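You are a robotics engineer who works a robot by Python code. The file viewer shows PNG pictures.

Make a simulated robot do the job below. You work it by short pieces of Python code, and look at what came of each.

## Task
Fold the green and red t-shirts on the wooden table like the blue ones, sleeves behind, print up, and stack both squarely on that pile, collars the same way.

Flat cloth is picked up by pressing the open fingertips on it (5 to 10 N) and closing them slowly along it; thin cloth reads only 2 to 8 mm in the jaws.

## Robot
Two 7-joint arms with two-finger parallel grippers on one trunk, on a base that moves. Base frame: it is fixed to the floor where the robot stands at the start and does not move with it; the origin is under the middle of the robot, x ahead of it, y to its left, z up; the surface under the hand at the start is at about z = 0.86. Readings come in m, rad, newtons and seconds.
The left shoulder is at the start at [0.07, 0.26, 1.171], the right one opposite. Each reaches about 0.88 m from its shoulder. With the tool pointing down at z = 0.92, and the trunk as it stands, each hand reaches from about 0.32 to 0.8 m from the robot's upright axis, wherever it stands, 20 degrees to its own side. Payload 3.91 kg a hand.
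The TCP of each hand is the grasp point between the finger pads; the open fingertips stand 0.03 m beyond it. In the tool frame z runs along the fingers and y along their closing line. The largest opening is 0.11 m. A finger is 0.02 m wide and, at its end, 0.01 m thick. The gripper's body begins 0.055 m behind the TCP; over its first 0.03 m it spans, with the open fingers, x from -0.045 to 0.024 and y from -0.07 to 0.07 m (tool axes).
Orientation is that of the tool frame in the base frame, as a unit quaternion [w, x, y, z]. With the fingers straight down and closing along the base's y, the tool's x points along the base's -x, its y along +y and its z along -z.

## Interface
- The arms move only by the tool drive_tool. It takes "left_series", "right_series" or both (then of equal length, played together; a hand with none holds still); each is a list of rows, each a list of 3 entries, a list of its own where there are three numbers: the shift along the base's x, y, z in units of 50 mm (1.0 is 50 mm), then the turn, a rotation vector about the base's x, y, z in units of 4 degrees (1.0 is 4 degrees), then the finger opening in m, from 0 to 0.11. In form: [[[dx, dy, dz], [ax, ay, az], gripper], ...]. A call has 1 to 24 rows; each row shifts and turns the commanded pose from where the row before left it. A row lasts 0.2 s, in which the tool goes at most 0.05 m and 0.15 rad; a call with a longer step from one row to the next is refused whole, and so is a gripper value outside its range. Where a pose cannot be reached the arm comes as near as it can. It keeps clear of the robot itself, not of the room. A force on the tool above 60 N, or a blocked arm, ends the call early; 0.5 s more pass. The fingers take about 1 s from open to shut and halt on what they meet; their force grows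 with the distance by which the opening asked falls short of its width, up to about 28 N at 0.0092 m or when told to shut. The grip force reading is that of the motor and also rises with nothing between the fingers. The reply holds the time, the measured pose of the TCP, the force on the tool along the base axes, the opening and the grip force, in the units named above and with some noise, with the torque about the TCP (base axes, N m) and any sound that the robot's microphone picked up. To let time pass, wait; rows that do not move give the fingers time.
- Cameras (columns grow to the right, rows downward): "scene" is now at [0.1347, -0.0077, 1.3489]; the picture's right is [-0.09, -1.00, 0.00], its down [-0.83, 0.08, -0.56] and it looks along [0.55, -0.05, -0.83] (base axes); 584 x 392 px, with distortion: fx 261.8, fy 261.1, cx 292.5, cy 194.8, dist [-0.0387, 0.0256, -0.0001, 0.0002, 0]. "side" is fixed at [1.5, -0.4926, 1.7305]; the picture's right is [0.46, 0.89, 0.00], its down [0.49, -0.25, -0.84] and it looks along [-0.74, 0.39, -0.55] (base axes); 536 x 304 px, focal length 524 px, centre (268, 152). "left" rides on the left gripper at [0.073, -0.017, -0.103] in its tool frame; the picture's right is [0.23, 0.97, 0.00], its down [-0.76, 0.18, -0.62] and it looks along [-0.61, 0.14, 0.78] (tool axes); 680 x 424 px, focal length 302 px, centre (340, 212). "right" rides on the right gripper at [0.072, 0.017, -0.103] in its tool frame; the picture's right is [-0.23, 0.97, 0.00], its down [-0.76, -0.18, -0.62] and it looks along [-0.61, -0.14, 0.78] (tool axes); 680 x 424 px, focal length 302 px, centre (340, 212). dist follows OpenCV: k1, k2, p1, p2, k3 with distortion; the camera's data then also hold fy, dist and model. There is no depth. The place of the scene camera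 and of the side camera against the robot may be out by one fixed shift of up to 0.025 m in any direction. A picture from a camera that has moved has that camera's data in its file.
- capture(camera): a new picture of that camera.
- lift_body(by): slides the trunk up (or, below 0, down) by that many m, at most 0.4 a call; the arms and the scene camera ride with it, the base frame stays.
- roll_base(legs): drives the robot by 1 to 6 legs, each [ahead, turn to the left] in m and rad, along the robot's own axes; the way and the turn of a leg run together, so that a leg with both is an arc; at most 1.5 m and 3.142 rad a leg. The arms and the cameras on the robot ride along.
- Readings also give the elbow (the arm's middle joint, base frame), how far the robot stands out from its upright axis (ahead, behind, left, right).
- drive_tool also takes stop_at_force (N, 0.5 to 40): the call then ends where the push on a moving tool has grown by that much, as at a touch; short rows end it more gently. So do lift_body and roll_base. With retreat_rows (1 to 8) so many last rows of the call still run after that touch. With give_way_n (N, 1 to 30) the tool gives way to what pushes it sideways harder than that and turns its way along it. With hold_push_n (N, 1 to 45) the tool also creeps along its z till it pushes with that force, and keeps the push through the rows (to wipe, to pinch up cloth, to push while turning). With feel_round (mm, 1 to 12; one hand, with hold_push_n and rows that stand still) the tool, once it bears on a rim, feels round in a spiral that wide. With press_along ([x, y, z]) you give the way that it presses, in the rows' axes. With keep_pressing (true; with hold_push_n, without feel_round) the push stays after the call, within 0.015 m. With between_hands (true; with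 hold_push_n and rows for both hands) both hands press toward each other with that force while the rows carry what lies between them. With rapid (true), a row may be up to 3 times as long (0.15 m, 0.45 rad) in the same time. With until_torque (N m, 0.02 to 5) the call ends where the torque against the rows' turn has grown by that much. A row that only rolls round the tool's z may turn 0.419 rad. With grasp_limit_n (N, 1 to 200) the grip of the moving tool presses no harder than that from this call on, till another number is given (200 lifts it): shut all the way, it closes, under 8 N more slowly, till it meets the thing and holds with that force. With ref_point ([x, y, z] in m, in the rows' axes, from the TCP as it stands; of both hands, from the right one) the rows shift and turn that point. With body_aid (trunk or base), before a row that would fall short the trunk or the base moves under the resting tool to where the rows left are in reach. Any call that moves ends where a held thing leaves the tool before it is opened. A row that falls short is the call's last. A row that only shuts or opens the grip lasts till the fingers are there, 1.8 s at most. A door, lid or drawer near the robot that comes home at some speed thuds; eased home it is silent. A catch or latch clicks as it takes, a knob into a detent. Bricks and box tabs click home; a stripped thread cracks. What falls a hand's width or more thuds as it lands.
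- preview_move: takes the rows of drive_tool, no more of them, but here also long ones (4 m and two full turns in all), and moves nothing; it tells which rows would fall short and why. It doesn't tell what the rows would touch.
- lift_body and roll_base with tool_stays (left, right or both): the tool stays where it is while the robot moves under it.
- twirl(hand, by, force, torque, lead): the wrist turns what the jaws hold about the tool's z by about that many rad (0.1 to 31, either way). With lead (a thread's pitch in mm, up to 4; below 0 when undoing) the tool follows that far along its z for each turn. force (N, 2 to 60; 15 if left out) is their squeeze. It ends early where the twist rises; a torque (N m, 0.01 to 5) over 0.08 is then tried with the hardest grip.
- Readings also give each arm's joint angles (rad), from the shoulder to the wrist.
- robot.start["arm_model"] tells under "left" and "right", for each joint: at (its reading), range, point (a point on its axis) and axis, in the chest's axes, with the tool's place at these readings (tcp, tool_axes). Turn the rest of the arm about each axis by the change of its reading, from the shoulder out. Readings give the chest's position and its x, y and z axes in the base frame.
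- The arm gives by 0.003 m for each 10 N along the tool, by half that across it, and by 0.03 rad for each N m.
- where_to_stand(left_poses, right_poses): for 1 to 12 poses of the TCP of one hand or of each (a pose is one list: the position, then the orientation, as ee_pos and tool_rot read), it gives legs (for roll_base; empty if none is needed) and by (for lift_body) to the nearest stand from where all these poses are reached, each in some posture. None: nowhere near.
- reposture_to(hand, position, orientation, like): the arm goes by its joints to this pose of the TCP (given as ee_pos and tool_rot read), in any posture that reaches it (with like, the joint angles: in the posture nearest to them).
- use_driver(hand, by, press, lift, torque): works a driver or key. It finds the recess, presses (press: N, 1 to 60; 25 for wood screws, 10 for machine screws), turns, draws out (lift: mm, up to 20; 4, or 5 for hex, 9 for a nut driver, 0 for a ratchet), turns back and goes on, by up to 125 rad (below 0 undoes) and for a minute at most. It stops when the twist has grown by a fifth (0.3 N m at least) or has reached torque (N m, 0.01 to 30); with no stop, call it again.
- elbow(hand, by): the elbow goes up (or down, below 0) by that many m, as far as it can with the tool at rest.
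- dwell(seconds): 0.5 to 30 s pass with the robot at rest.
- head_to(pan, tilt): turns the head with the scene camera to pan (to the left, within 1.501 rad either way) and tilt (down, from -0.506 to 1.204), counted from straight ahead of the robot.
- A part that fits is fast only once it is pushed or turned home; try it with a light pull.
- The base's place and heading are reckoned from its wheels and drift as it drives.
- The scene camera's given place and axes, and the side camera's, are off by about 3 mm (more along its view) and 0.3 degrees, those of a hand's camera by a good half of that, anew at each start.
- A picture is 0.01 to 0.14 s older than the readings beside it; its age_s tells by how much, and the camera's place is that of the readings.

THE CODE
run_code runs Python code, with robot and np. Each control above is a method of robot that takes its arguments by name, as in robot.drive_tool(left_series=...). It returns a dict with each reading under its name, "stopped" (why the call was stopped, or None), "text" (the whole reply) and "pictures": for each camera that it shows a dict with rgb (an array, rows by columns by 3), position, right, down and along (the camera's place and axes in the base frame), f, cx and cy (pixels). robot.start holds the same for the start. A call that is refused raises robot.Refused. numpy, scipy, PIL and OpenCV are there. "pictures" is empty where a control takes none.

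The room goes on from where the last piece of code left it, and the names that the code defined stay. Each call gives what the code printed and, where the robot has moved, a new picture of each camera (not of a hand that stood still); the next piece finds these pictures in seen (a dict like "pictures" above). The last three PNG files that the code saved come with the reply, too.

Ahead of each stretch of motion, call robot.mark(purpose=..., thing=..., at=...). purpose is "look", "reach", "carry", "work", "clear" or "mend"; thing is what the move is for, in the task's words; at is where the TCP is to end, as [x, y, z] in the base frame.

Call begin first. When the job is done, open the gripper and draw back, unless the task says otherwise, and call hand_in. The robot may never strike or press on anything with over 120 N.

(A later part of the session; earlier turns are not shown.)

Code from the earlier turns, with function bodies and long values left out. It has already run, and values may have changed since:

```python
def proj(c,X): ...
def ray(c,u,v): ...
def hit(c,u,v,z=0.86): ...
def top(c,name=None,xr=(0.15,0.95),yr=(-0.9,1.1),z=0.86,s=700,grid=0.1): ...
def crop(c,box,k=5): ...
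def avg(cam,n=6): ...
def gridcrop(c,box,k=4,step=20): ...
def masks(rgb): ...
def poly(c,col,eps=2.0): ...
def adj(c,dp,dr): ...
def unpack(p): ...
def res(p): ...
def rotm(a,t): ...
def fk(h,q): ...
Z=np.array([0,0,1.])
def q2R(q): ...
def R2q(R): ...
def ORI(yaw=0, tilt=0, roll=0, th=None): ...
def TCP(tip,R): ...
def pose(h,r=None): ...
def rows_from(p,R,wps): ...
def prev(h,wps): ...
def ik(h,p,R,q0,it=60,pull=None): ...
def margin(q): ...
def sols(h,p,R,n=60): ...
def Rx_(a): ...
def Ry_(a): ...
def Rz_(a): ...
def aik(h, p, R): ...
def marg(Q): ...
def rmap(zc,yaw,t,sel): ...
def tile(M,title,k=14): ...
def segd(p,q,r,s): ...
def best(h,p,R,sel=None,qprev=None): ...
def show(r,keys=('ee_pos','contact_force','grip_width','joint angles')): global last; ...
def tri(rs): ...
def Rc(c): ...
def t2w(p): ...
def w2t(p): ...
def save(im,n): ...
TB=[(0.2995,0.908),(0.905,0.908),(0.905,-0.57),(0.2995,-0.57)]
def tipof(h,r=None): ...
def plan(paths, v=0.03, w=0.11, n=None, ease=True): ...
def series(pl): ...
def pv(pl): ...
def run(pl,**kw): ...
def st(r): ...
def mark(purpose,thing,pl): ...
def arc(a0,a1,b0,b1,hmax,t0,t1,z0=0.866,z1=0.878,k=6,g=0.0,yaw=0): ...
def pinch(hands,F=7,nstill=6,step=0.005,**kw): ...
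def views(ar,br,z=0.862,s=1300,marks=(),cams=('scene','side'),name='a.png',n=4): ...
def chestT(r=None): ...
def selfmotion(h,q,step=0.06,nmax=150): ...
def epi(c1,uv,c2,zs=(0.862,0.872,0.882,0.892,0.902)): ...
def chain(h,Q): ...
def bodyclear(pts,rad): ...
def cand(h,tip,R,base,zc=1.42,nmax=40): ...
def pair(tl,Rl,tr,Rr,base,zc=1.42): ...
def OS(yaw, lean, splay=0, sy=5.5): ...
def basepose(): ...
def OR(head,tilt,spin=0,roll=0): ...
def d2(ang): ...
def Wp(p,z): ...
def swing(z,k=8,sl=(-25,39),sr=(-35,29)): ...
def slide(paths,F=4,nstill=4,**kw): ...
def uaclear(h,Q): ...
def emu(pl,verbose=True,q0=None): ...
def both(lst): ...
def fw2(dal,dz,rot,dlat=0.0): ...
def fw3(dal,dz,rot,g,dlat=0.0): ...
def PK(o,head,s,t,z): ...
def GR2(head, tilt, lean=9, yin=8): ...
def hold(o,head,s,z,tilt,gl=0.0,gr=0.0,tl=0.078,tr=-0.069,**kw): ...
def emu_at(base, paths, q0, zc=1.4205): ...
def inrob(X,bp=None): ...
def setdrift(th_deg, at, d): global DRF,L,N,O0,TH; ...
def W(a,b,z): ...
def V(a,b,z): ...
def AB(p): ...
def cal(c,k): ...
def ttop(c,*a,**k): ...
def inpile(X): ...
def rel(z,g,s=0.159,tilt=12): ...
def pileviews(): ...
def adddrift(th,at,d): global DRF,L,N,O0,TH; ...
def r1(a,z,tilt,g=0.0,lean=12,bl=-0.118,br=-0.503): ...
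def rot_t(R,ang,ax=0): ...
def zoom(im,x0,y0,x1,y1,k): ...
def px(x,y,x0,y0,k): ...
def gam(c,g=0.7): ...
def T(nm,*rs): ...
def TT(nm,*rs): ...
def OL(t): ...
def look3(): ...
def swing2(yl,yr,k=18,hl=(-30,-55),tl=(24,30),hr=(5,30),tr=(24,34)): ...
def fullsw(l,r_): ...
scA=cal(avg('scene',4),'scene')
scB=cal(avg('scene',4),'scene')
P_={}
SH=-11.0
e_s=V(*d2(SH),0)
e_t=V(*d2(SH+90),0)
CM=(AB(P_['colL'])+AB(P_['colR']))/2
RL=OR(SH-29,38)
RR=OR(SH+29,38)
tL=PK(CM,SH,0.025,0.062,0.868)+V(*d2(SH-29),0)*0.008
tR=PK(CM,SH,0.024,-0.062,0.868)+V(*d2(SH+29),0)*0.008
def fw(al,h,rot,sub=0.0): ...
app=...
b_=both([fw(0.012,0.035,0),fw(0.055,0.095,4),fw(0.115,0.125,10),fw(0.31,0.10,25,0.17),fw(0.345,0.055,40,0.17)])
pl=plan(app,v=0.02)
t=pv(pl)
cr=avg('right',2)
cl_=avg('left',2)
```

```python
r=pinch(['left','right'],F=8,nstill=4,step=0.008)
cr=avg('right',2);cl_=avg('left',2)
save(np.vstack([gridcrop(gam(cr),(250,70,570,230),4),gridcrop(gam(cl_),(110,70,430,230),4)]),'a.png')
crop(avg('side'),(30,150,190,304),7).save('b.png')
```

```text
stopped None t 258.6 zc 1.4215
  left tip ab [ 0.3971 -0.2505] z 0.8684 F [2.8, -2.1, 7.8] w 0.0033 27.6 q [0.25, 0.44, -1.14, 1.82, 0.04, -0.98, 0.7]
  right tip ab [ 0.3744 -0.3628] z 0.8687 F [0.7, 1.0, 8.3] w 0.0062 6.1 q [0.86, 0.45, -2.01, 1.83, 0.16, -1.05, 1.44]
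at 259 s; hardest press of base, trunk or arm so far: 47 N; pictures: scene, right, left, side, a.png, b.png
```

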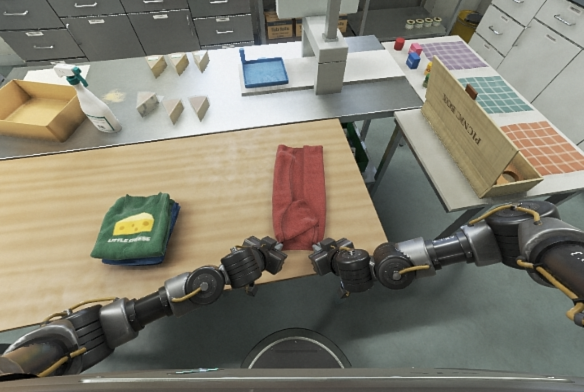

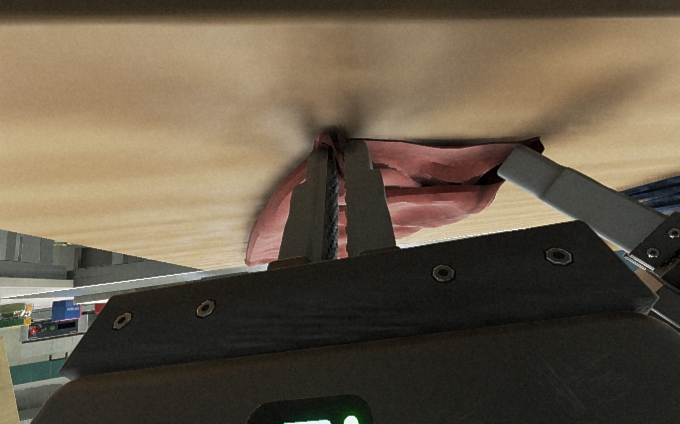

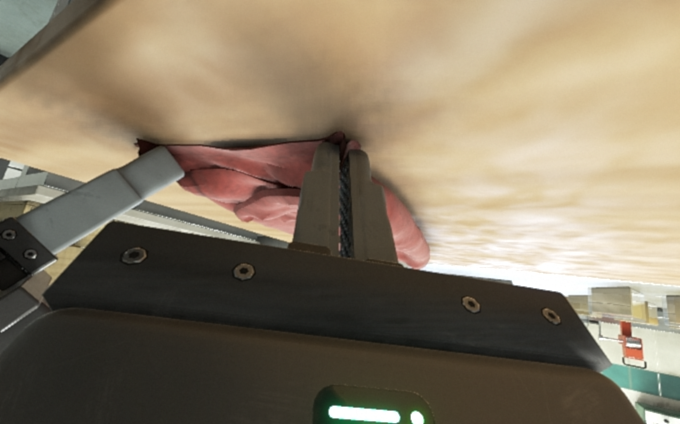

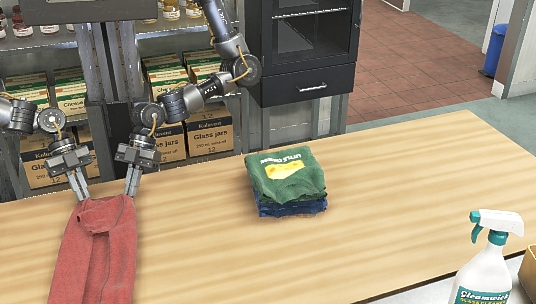

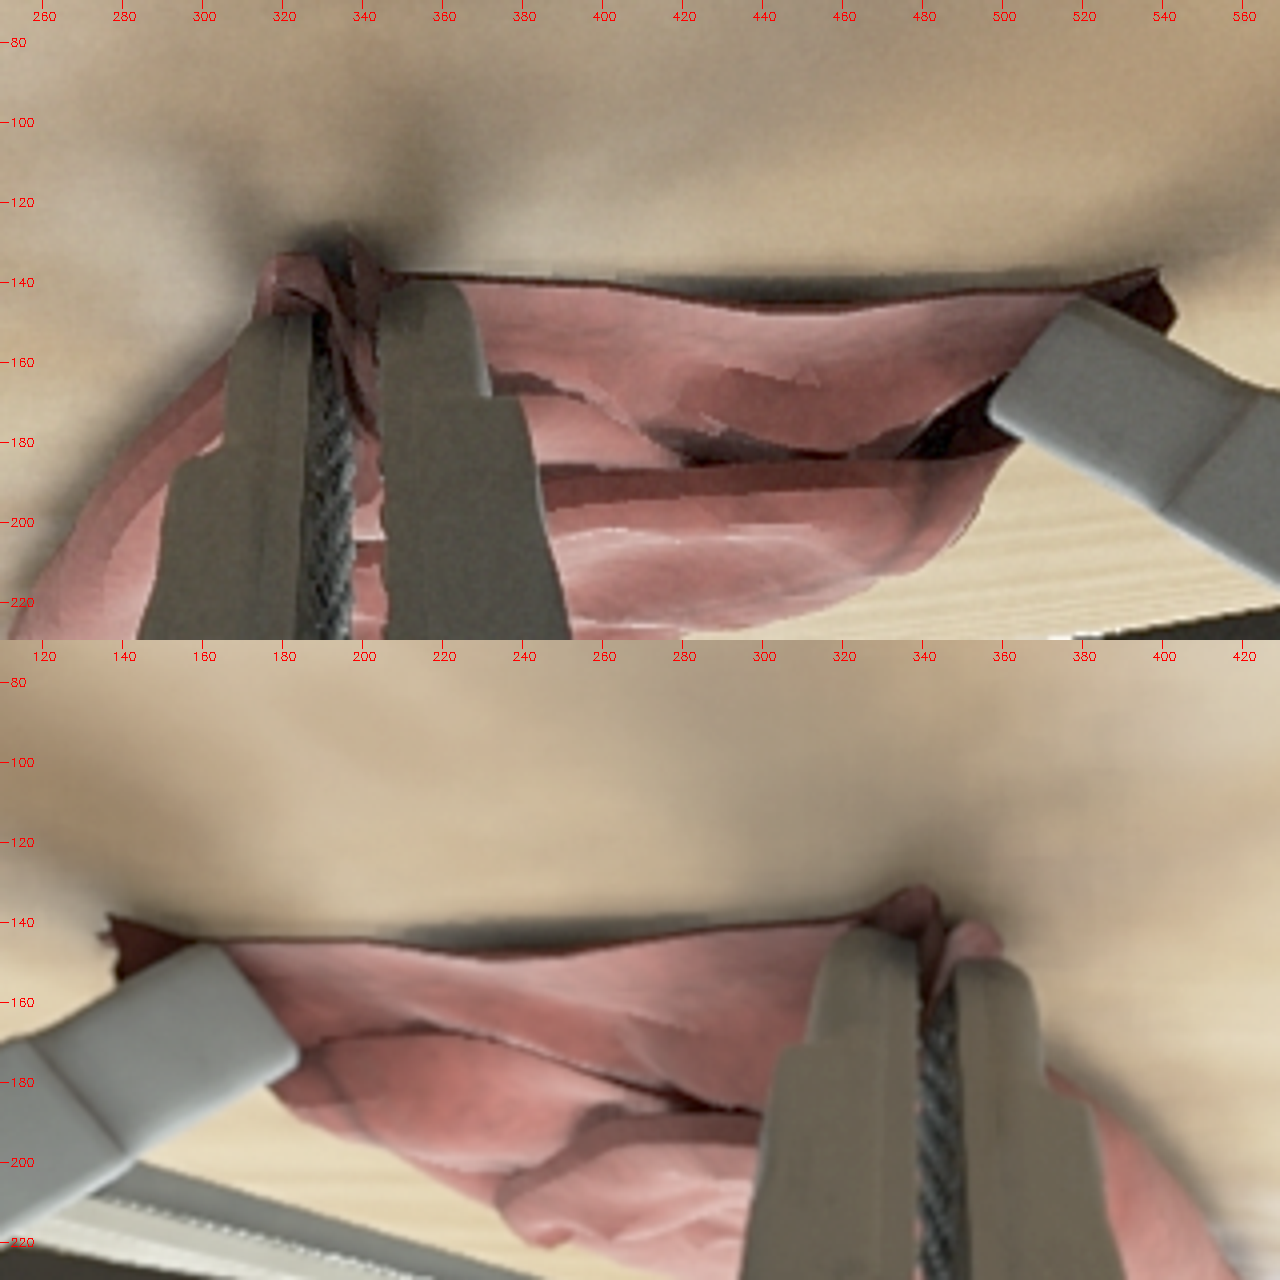

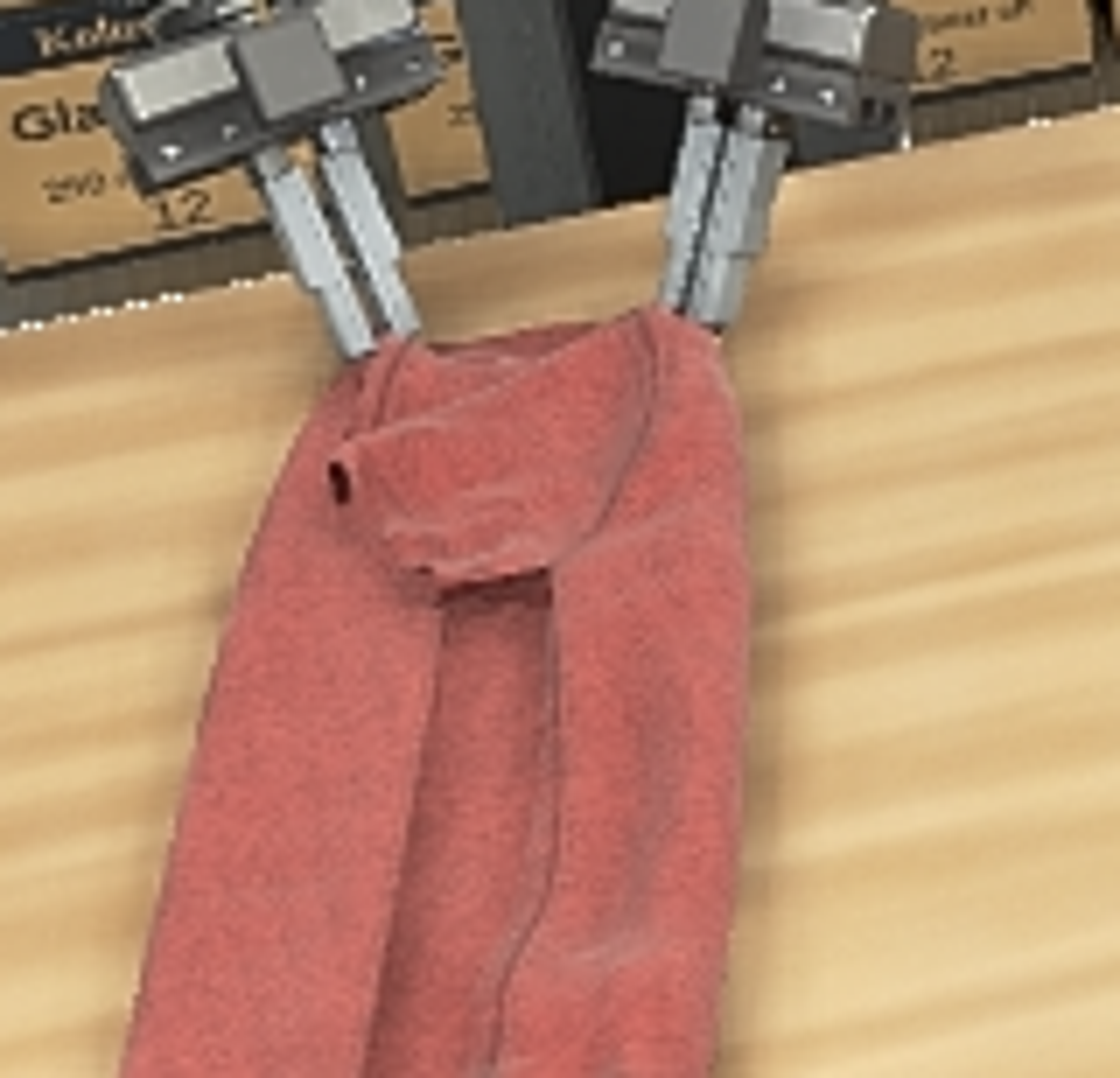

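```python
SH=-11.7;e_s=V(*d2(SH),0);e_t=V(*d2(SH+90),0)
tL=tipof('left')[0]-e_t*0.001;tR=tipof('right')[0]+e_t*0.001;tL[2]=tR[2]=0.868
pl=plan(both([fw(0.012,0.035,0),fw(0.055,0.095,4),fw(0.115,0.13,10)]),v=0.025);t=pv(pl);print(t);emu(pl);assert t.startswith('every')
mark('work','red t-shirt, fold in half',pl)
r=run(pl)
views((0.28,0.92),(-0.62,-0.05),s=1050)
crop(avg('side'),(10,110,190,304),6).save('b.png')
```

```text
every row is in reach
 emu left err 0.0006 min j2 0.12 margin 0.00 (j5) ua 0.036 body 0.163 low 0.962 end [ 0.69  0.23 -0.7   1.66 -1.47 -0.99  1.77]
 emu right err 0.0001 min j2 0.42 margin 0.39 (j5) ua 0.062 body 0.160 low 0.962 end [ 1.06  0.42 -1.4   1.76 -1.08 -0.72  2.12]
 emu arm-arm 0.024
stopped None t 261.5 zc 1.421
  left tip ab [ 0.511  -0.2738] z 0.9925 F [1.1, -2.3, -1.2] w 0.0033 28.2 q [0.7, 0.25, -0.75, 1.66, -1.43, -0.96, 1.78]
  right tip ab [ 0.4873 -0.3857] z 0.9948 F [0.6, 1.4, -0.4] w 0.0055 3.3 q [1.08, 0.42, -1.43, 1.76, -1.06, -0.71, 2.12]
at 262 s; hardest press of base, trunk or arm so far: 47 N; pictures: scene, right, left, side, a.png, b.png
```

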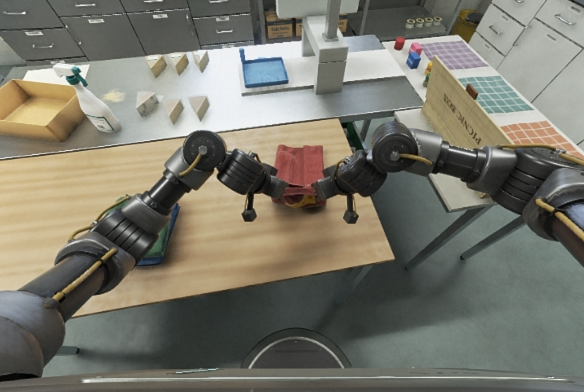

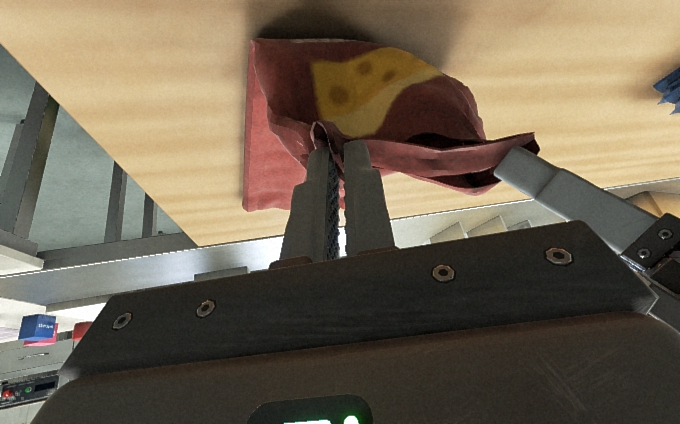

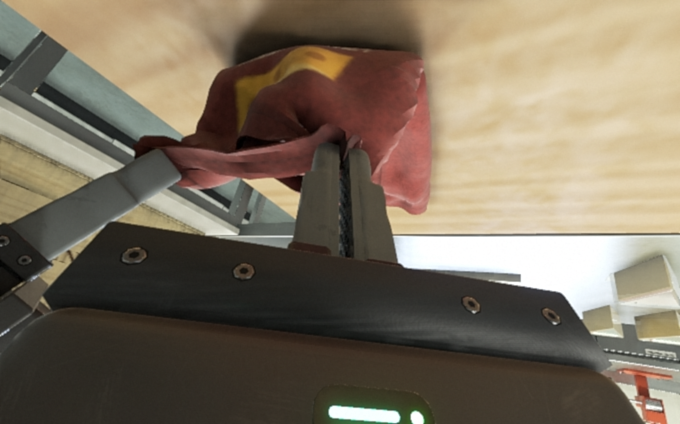

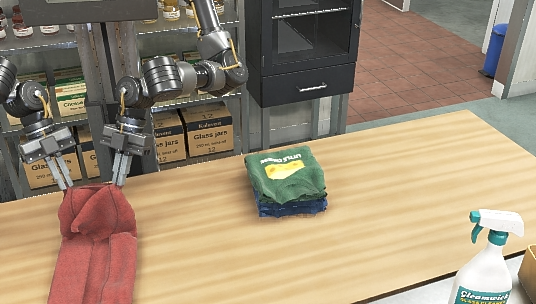

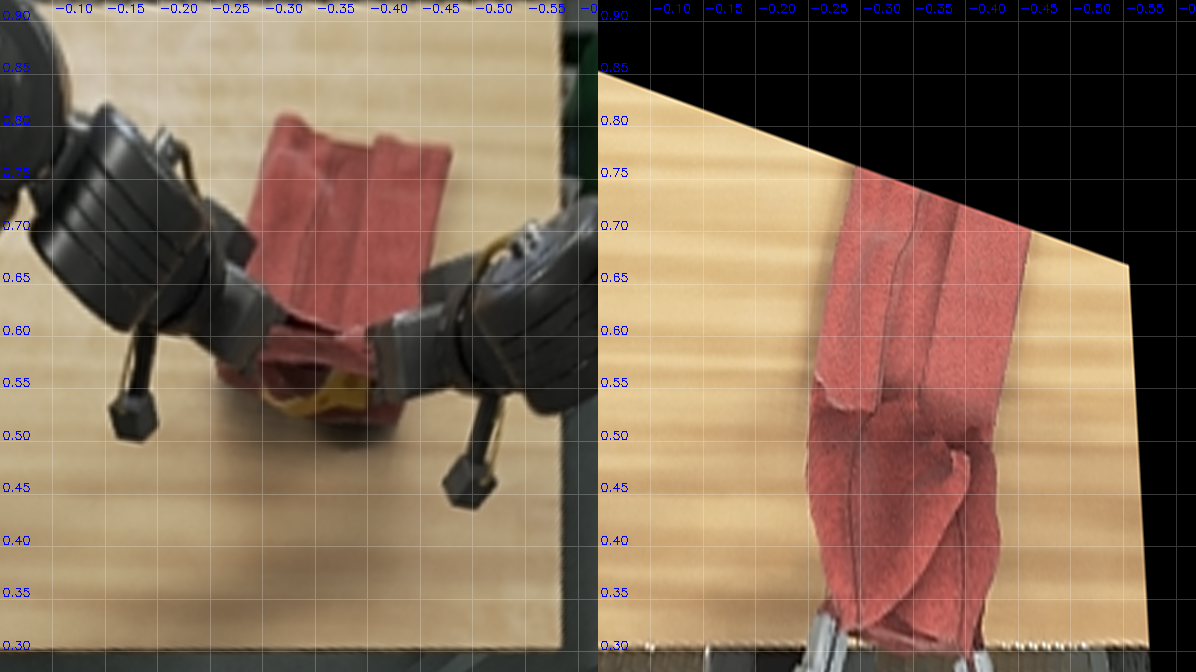

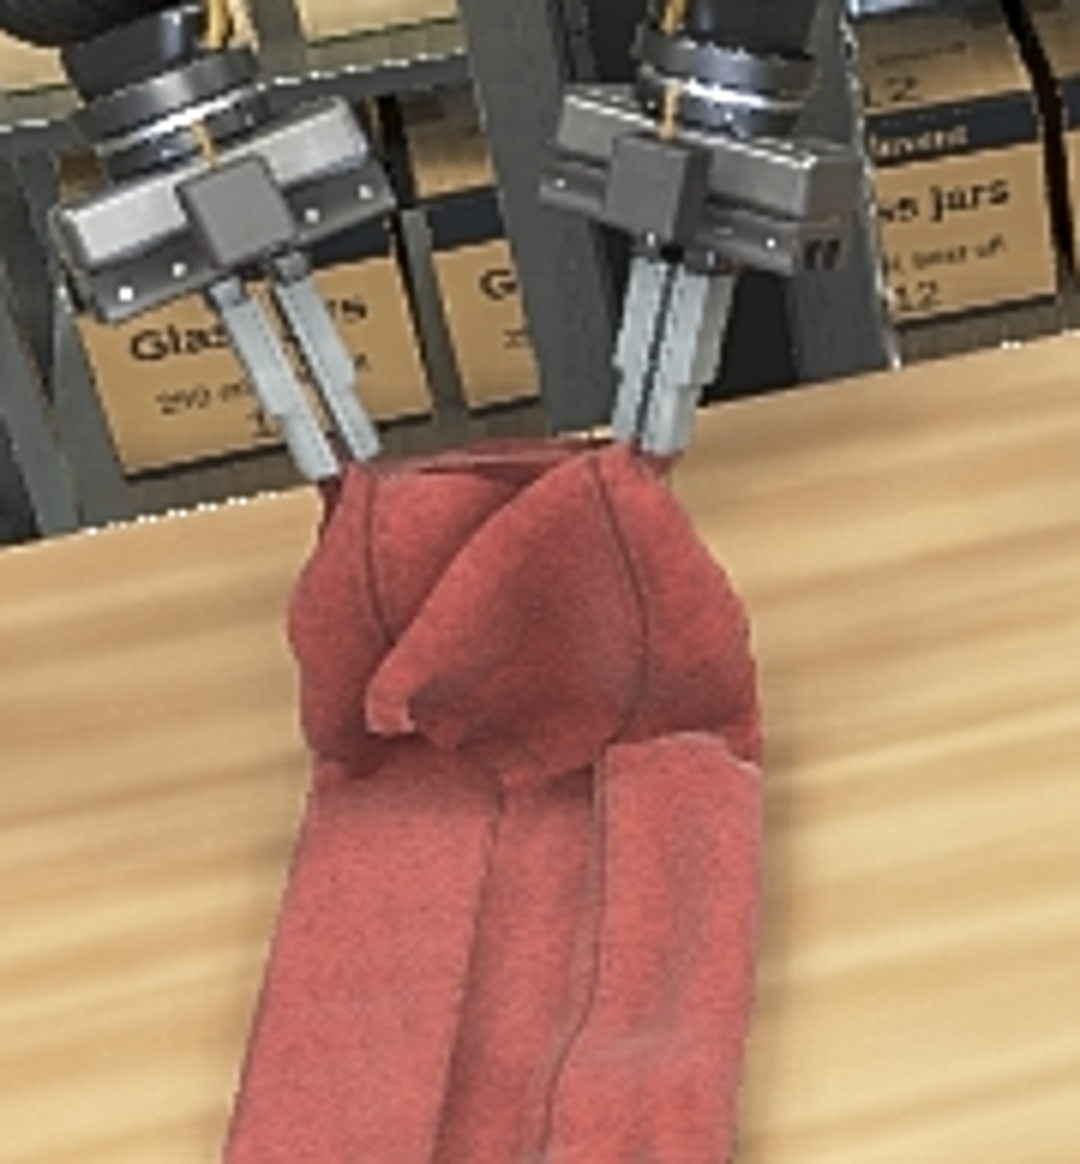

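```python
robot.mark(purpose='work',thing='red t-shirt, fold in half',at=(pose('left')[0]+e_s*0.17).tolist())
r=st(robot.roll_base(legs=[[0.17,np.radians(-0.8)]]));print(basepose())
views((0.45,0.92),(-0.62,-0.15),s=1500,marks=[TB])
crop(avg('side'),(10,140,190,304),6).save('b.png')
```

```text
stopped None t 263.7 zc 1.421
  left tip ab [ 0.6768 -0.3091] z 0.9915 F [1.4, -2.2, -1.4] w 0.0033 28.1 q [0.7, 0.25, -0.75, 1.66, -1.43, -0.96, 1.78]
  right tip ab [ 0.6521 -0.4208] z 0.9938 F [1.0, 1.4, -0.3] w 0.0055 3.7 q [1.08, 0.42, -1.43, 1.76, -1.06, -0.71, 2.12]
[  0.12798087  -0.26439376 -10.1011845 ]
at 264 s; hardest press of base, trunk or arm so far: 47 N; pictures: scene, right, left, side, a.png, b.png
```

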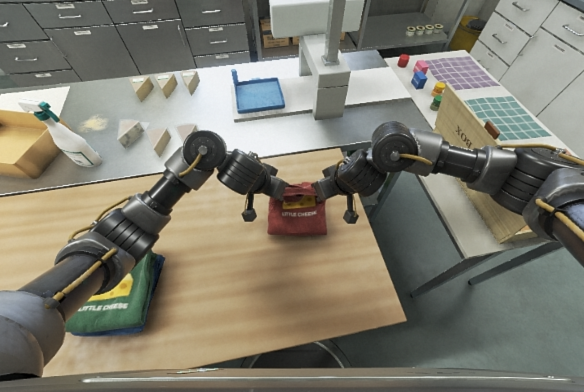

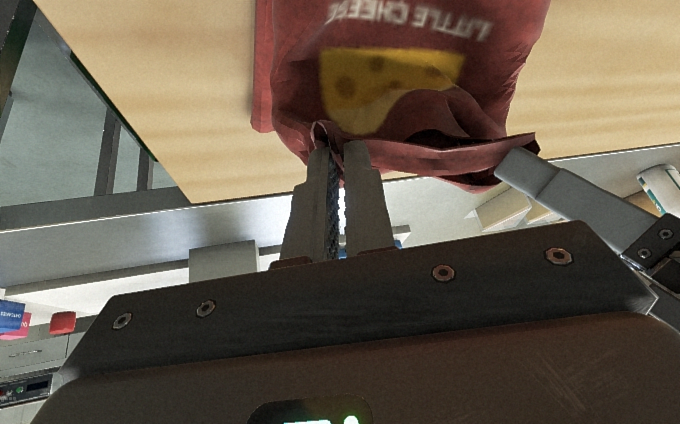

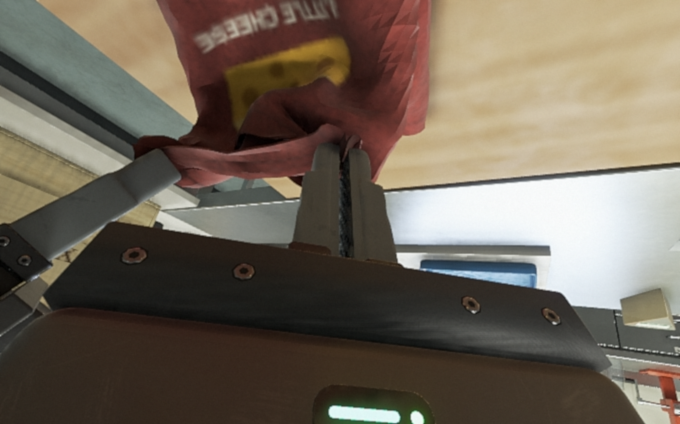

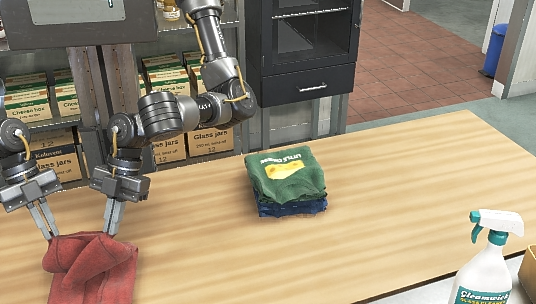

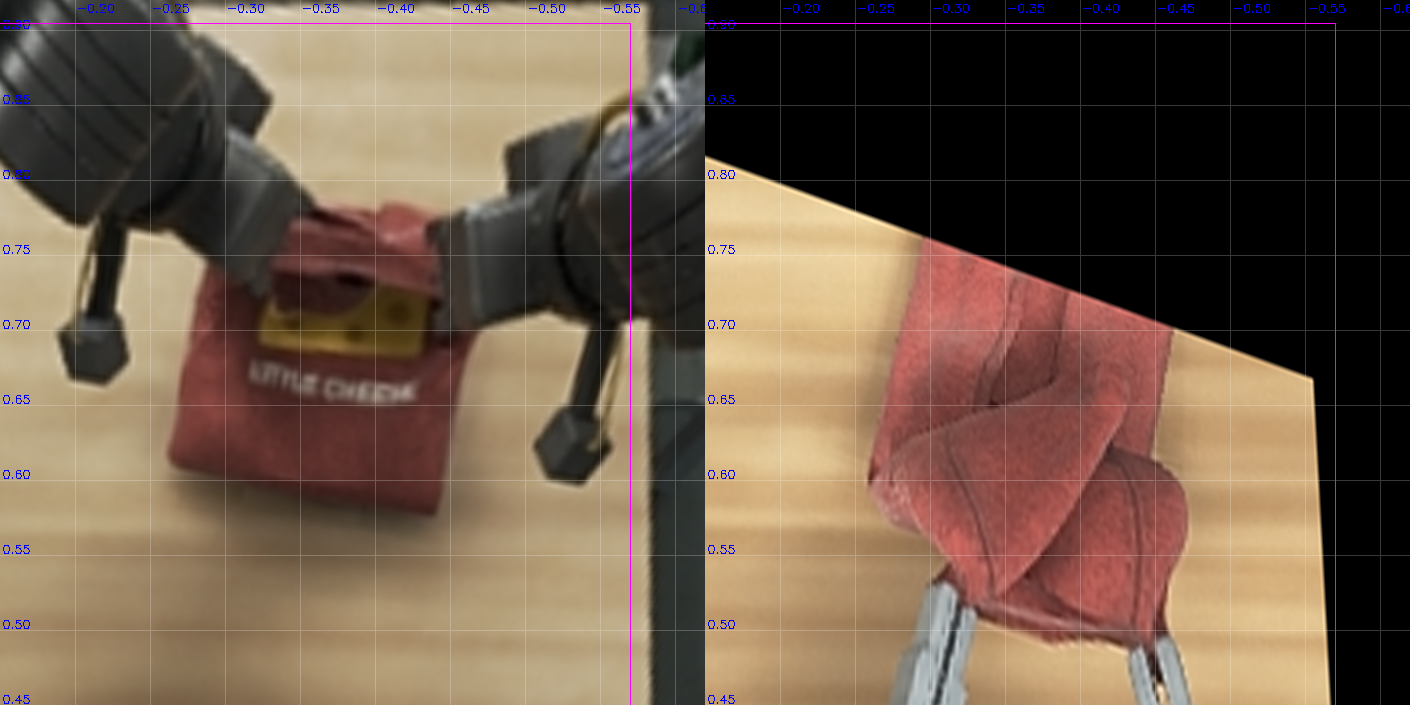

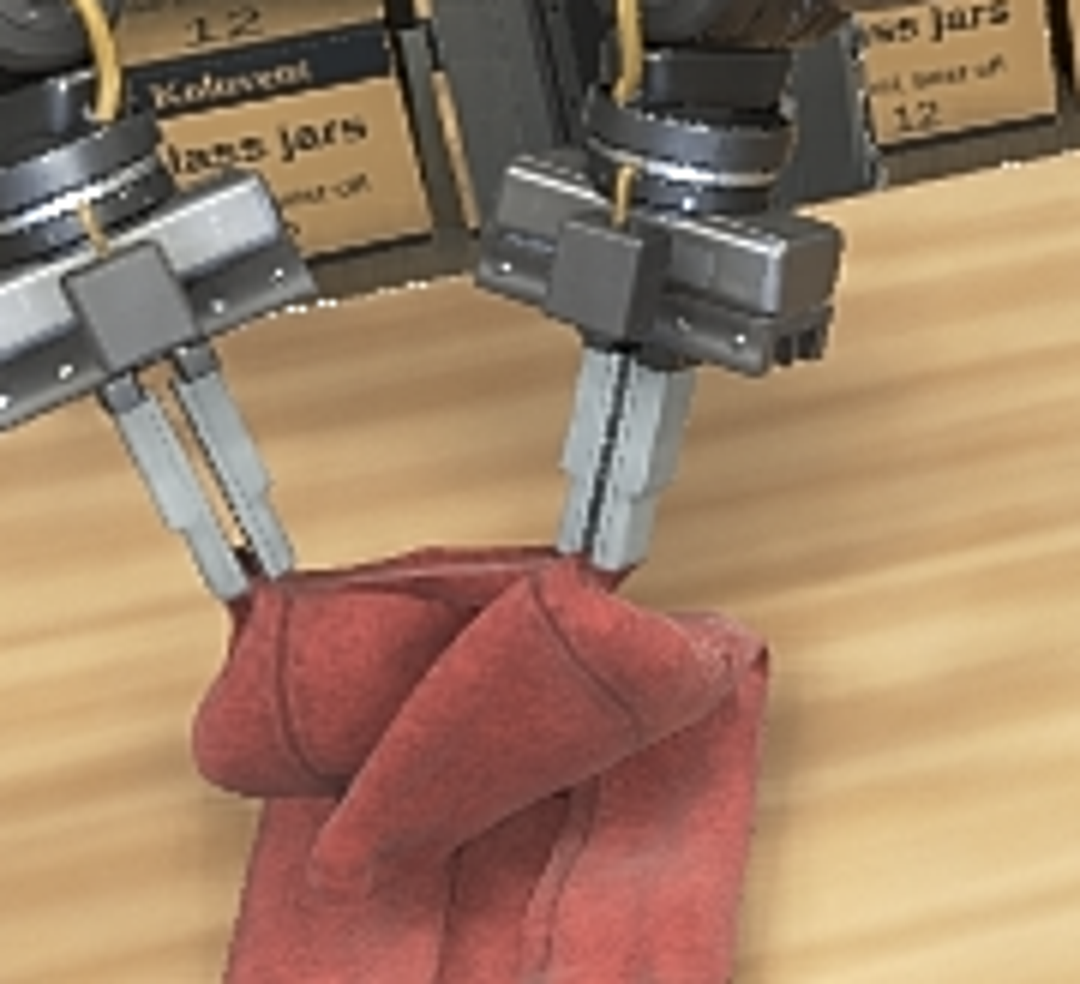

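```python
sc=cal(avg('scene',6),'scene');sd=cal(avg('side',5),'side');cr=avg('right',3);cl_=avg('left',3)
save(np.hstack([gridcrop(gam(sc),(255,170,345,245),9,10),gridcrop(gam(sd),(60,220,150,295),9,10)]),'a.png')
save(np.vstack([gridcrop(gam(cr),(230,0,570,150),4),gridcrop(gam(cl_),(120,0,460,150),4)]),'b.png')
# the green one as it lies on the pile, for comparison
save(ttop(scB,(0.36,0.68),(0.0,0.3),z=0.925,s=2500,grid=0.02),'c.png')
```

```text
at 264 s; hardest press of base, trunk or arm so far: 47 N; pictures: a.png, b.png, c.png
```

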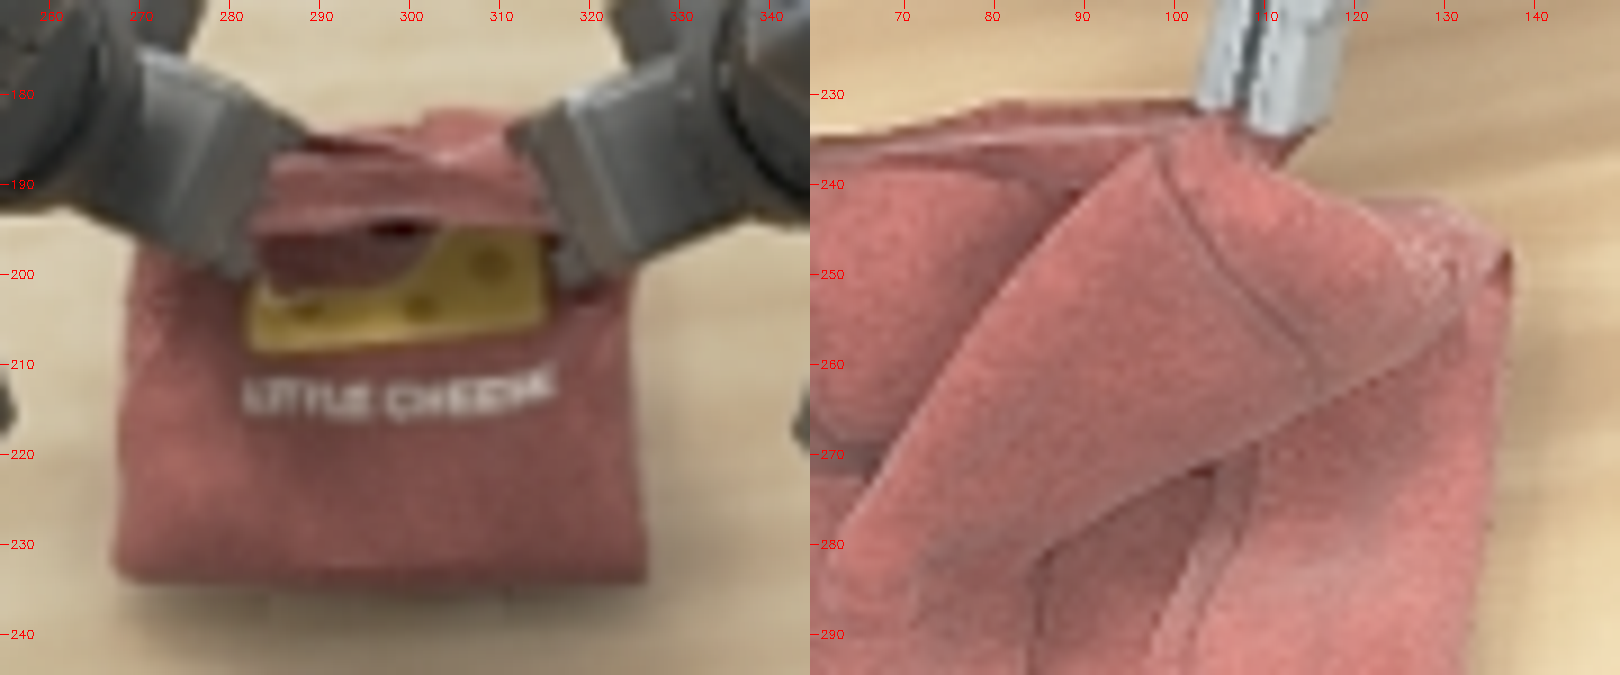

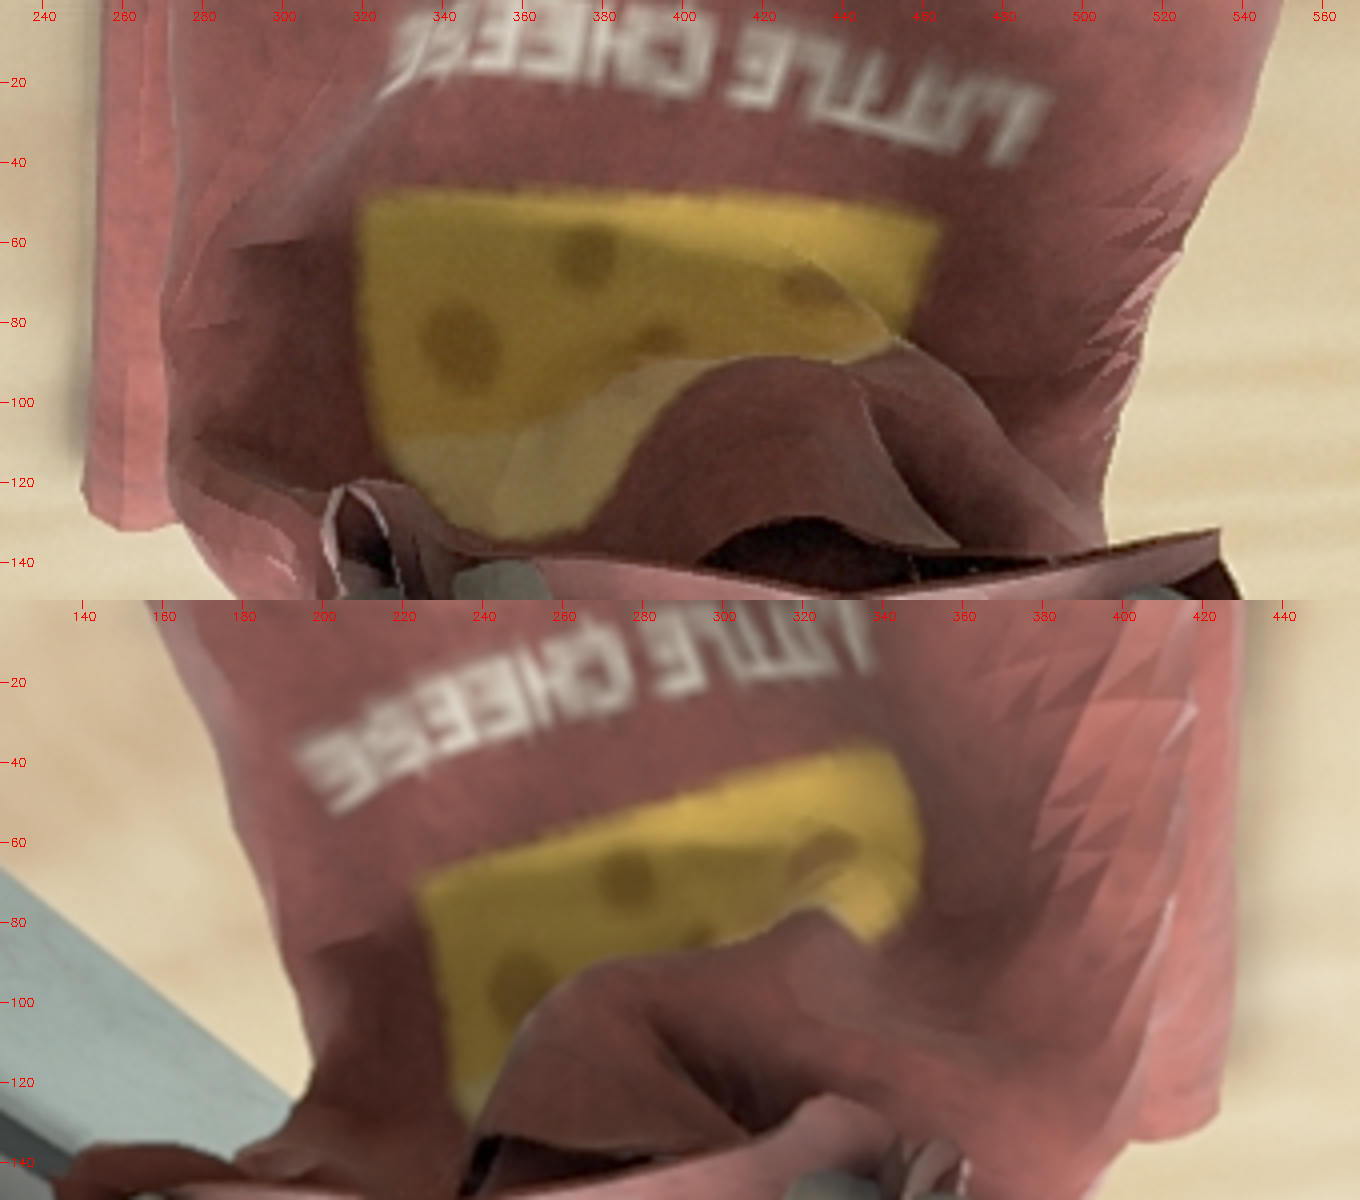

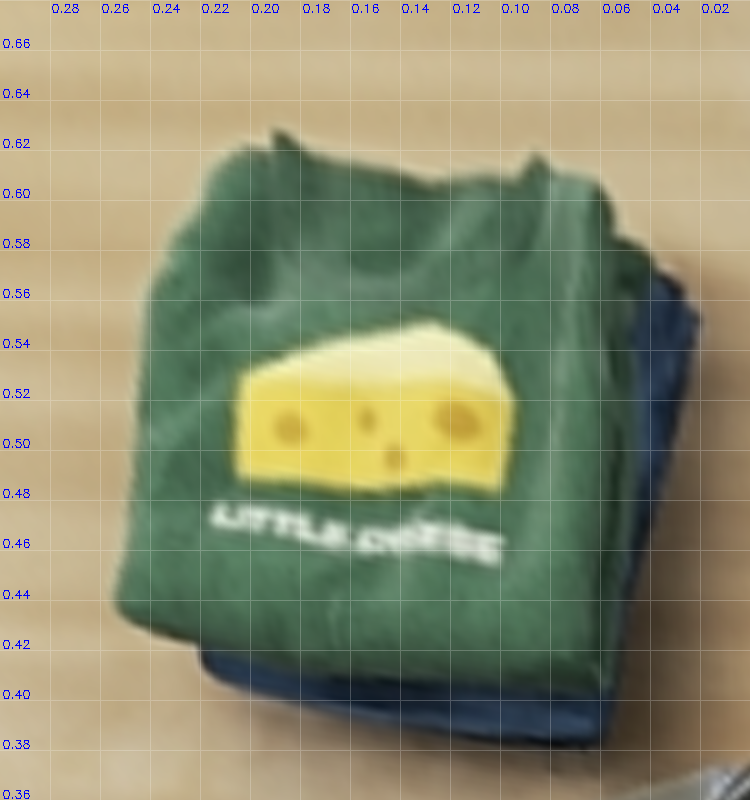

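```python
def ST(nm,*rs):
    X,e=tri([ray(c,u,v) for c,u,v in rs]);x=AB(X)-CM;print(nm,'s %.3f t %.3f z %.3f err %.4f'%(x@d2(SH),x@d2(SH+90),X[2],e));return X
def SHit(nm,c,u,v,z):
    x=AB(hit(c,u,v,z))-CM;print(nm,'s %.3f t %.3f'%(x@d2(SH),x@d2(SH+90)))
ST('C letter',(cr,400,13),(cl_,272,17));ST('C letter sc',(cr,400,13),(cl_,272,17),(sc,299,214.5))
ST('hole',(cr,376,64),(cl_,276,68));ST('hole sc',(cr,376,64),(cl_,276,68),(sc,301.5,203.5))
ST('big hole',(cr,345,85),(cl_,250,98))
ST('fold L',(sc,267.5,232),(sd,137,247.5))
for z in (0.868,0.876):
    SHit('fold R %.3f'%z,sc,326,233.5,z);SHit('fold mid',sc,297,235,z);SHit('fold L',sc,268,233.5,z)
    SHit('hem R',cr,252,127,z);SHit('hem L',cl_,422,131,z)
for h in ('left','right'):
    x=AB(tipof(h)[0])-CM;print(h,x@d2(SH),x@d2(SH+90))
```

```text
C letter s 0.290 t -0.002 z 0.895 err 0.0007
C letter sc s 0.290 t -0.004 z 0.896 err 0.0026
hole s 0.318 t -0.010 z 0.908 err 0.0000
hole sc s 0.320 t -0.012 z 0.908 err 0.0038
big hole s 0.328 t -0.033 z 0.922 err 0.0012
fold L s 0.240 t 0.090 z 0.874 err 0.0019
fold R 0.868 s 0.242 t -0.090
fold mid s 0.235 t -0.001
fold L s 0.238 t 0.087
hem R s 0.434 t -0.084
hem L s 0.437 t 0.081
fold R 0.876 s 0.238 t -0.089
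fold mid s 0.232 t -0.001
fold L s 0.235 t 0.086
hem R s 0.425 t -0.085
hem L s 0.427 t 0.082
left 0.31374669999713 0.05681889676801822
right 0.31222900647629886 -0.05757499991005075
at 264 s; hardest press of base, trunk or arm so far: 47 N; pictures: none, as the robot has not moved
```

```python
tL0,RL0=tipof('left');tR0,RR0=tipof('right')
def fw2(dal,dz,rot,g=0.0,dlat=0.0):
    M=rotm(e_t,np.radians(rot));o=e_s*dal+Z*dz
    return (tL0+o+e_t*dlat,M@RL0,g),(tR0+o-e_t*dlat,M@RR0,g)
print(RL0[:,2],(rotm(e_t,np.radians(28))@RL0)[:,2],RL[:,2])
for er in (34,28,24):
    pl=plan(both([fw2(0.03,-0.022,er*0.42),fw2(0.05,-0.046,er*0.78),fw2(0.06,-0.068,er)]),v=0.018);t=pv(pl);print(er,t);emu(pl)
```

```text
[ 0.27423676 -0.39932175 -0.87483504] [-0.15895441 -0.25773304 -0.95305151] [ 0.42457219 -0.44584472 -0.78801075]
34 every row is in reach
 emu left err 0.0002 min j2 -0.13 margin 0.00 (j5) ua 0.013 body 0.221 low 1.030 end [ 1.1  -0.13 -0.09  0.04 -0.89 -1.13  0.56]
 emu right err 0.0002 min j2 -0.13 margin 0.23 (j5) ua 0.014 body 0.218 low 1.032 end [ 1.26 -0.13 -2.04  0.32 -1.09  0.63  1.81]
 emu arm-arm 0.026
28 every row is in reach
 emu left err 0.0002 min j2 -0.10 margin 0.02 (j5) ua 0.016 body 0.219 low 1.032 end [ 1.13 -0.1  -0.79  0.17 -1.24 -0.52  1.11]
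 emu right err 0.0002 min j2 0.06 margin 0.28 (j5) ua 0.031 body 0.239 low 1.034 end [ 1.19  0.06 -1.49  0.63 -1.19  0.03  1.7 ]
 emu arm-arm 0.026
24 every row is in reach
 emu left err 0.0002 min j2 0.01 margin 0.03 (j5) ua 0.026 body 0.222 low 1.032 end [ 1.01  0.01 -0.79  0.56 -1.29 -0.6   1.3 ]
 emu right err 0.0001 min j2 0.14 margin 0.32 (j5) ua 0.038 body 0.248 low 1.034 end [ 1.16  0.14 -1.46  0.83 -1.14 -0.08  1.76]
 emu arm-arm 0.026
at 264 s; hardest press of base, trunk or arm so far: 47 N; pictures: scene, side
```

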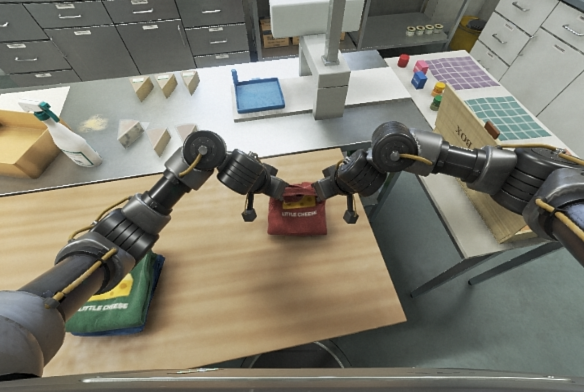

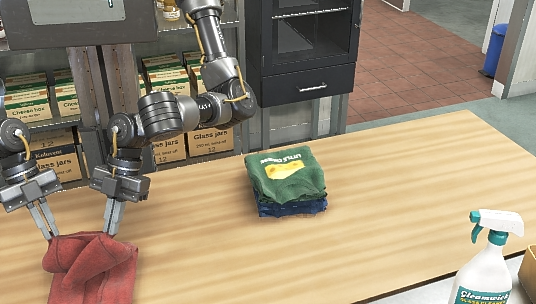

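```python
er=26
pl=plan(both([fw2(0.03,-0.022,er*0.42),fw2(0.05,-0.046,er*0.78),fw2(0.06,-0.068,er)]),v=0.018);t=pv(pl);print(er,t);emu(pl);assert t.startswith('every')
mark('work','red t-shirt, fold in half',pl)
r=run(pl)
sc=cal(avg('scene',6),'scene');sd=cal(avg('side',5),'side');cr=avg('right',3);cl_=avg('left',3)
save(np.hstack([gridcrop(gam(sc),(255,170,345,245),9,10),gridcrop(gam(sd),(40,229,150,304),9,10)]),'a.png')
save(np.vstack([gridcrop(gam(cr),(200,0,600,220),3),gridcrop(gam(cl_),(80,0,480,220),3)]),'b.png')
```

```text
26 every row is in reach
 emu left err 0.0002 min j2 -0.03 margin 0.03 (j5) ua 0.023 body 0.221 low 1.032 end [ 1.06 -0.03 -0.8   0.42 -1.28 -0.57  1.24]
 emu right err 0.0001 min j2 0.10 margin 0.30 (j5) ua 0.035 body 0.244 low 1.034 end [ 1.17  0.1  -1.47  0.74 -1.17 -0.03  1.74]
 emu arm-arm 0.026
stopped None t 266.1 zc 1.4213
  left tip ab [ 0.7343 -0.322 ] z 0.9242 F [0.2, -1.7, 0.4] w 0.0031 27.4 q [1.11, -0.02, -1.09, 0.46, -1.26, -0.32, 1.39]
  right tip ab [ 0.7091 -0.433 ] z 0.9267 F [0.6, 0.9, 0.0] w 0.0053 3.9 q [1.17, 0.1, -1.47, 0.75, -1.17, -0.04, 1.73]
at 266 s; hardest press of base, trunk or arm so far: 47 N; pictures: scene, right, left, side, a.png, b.png
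```

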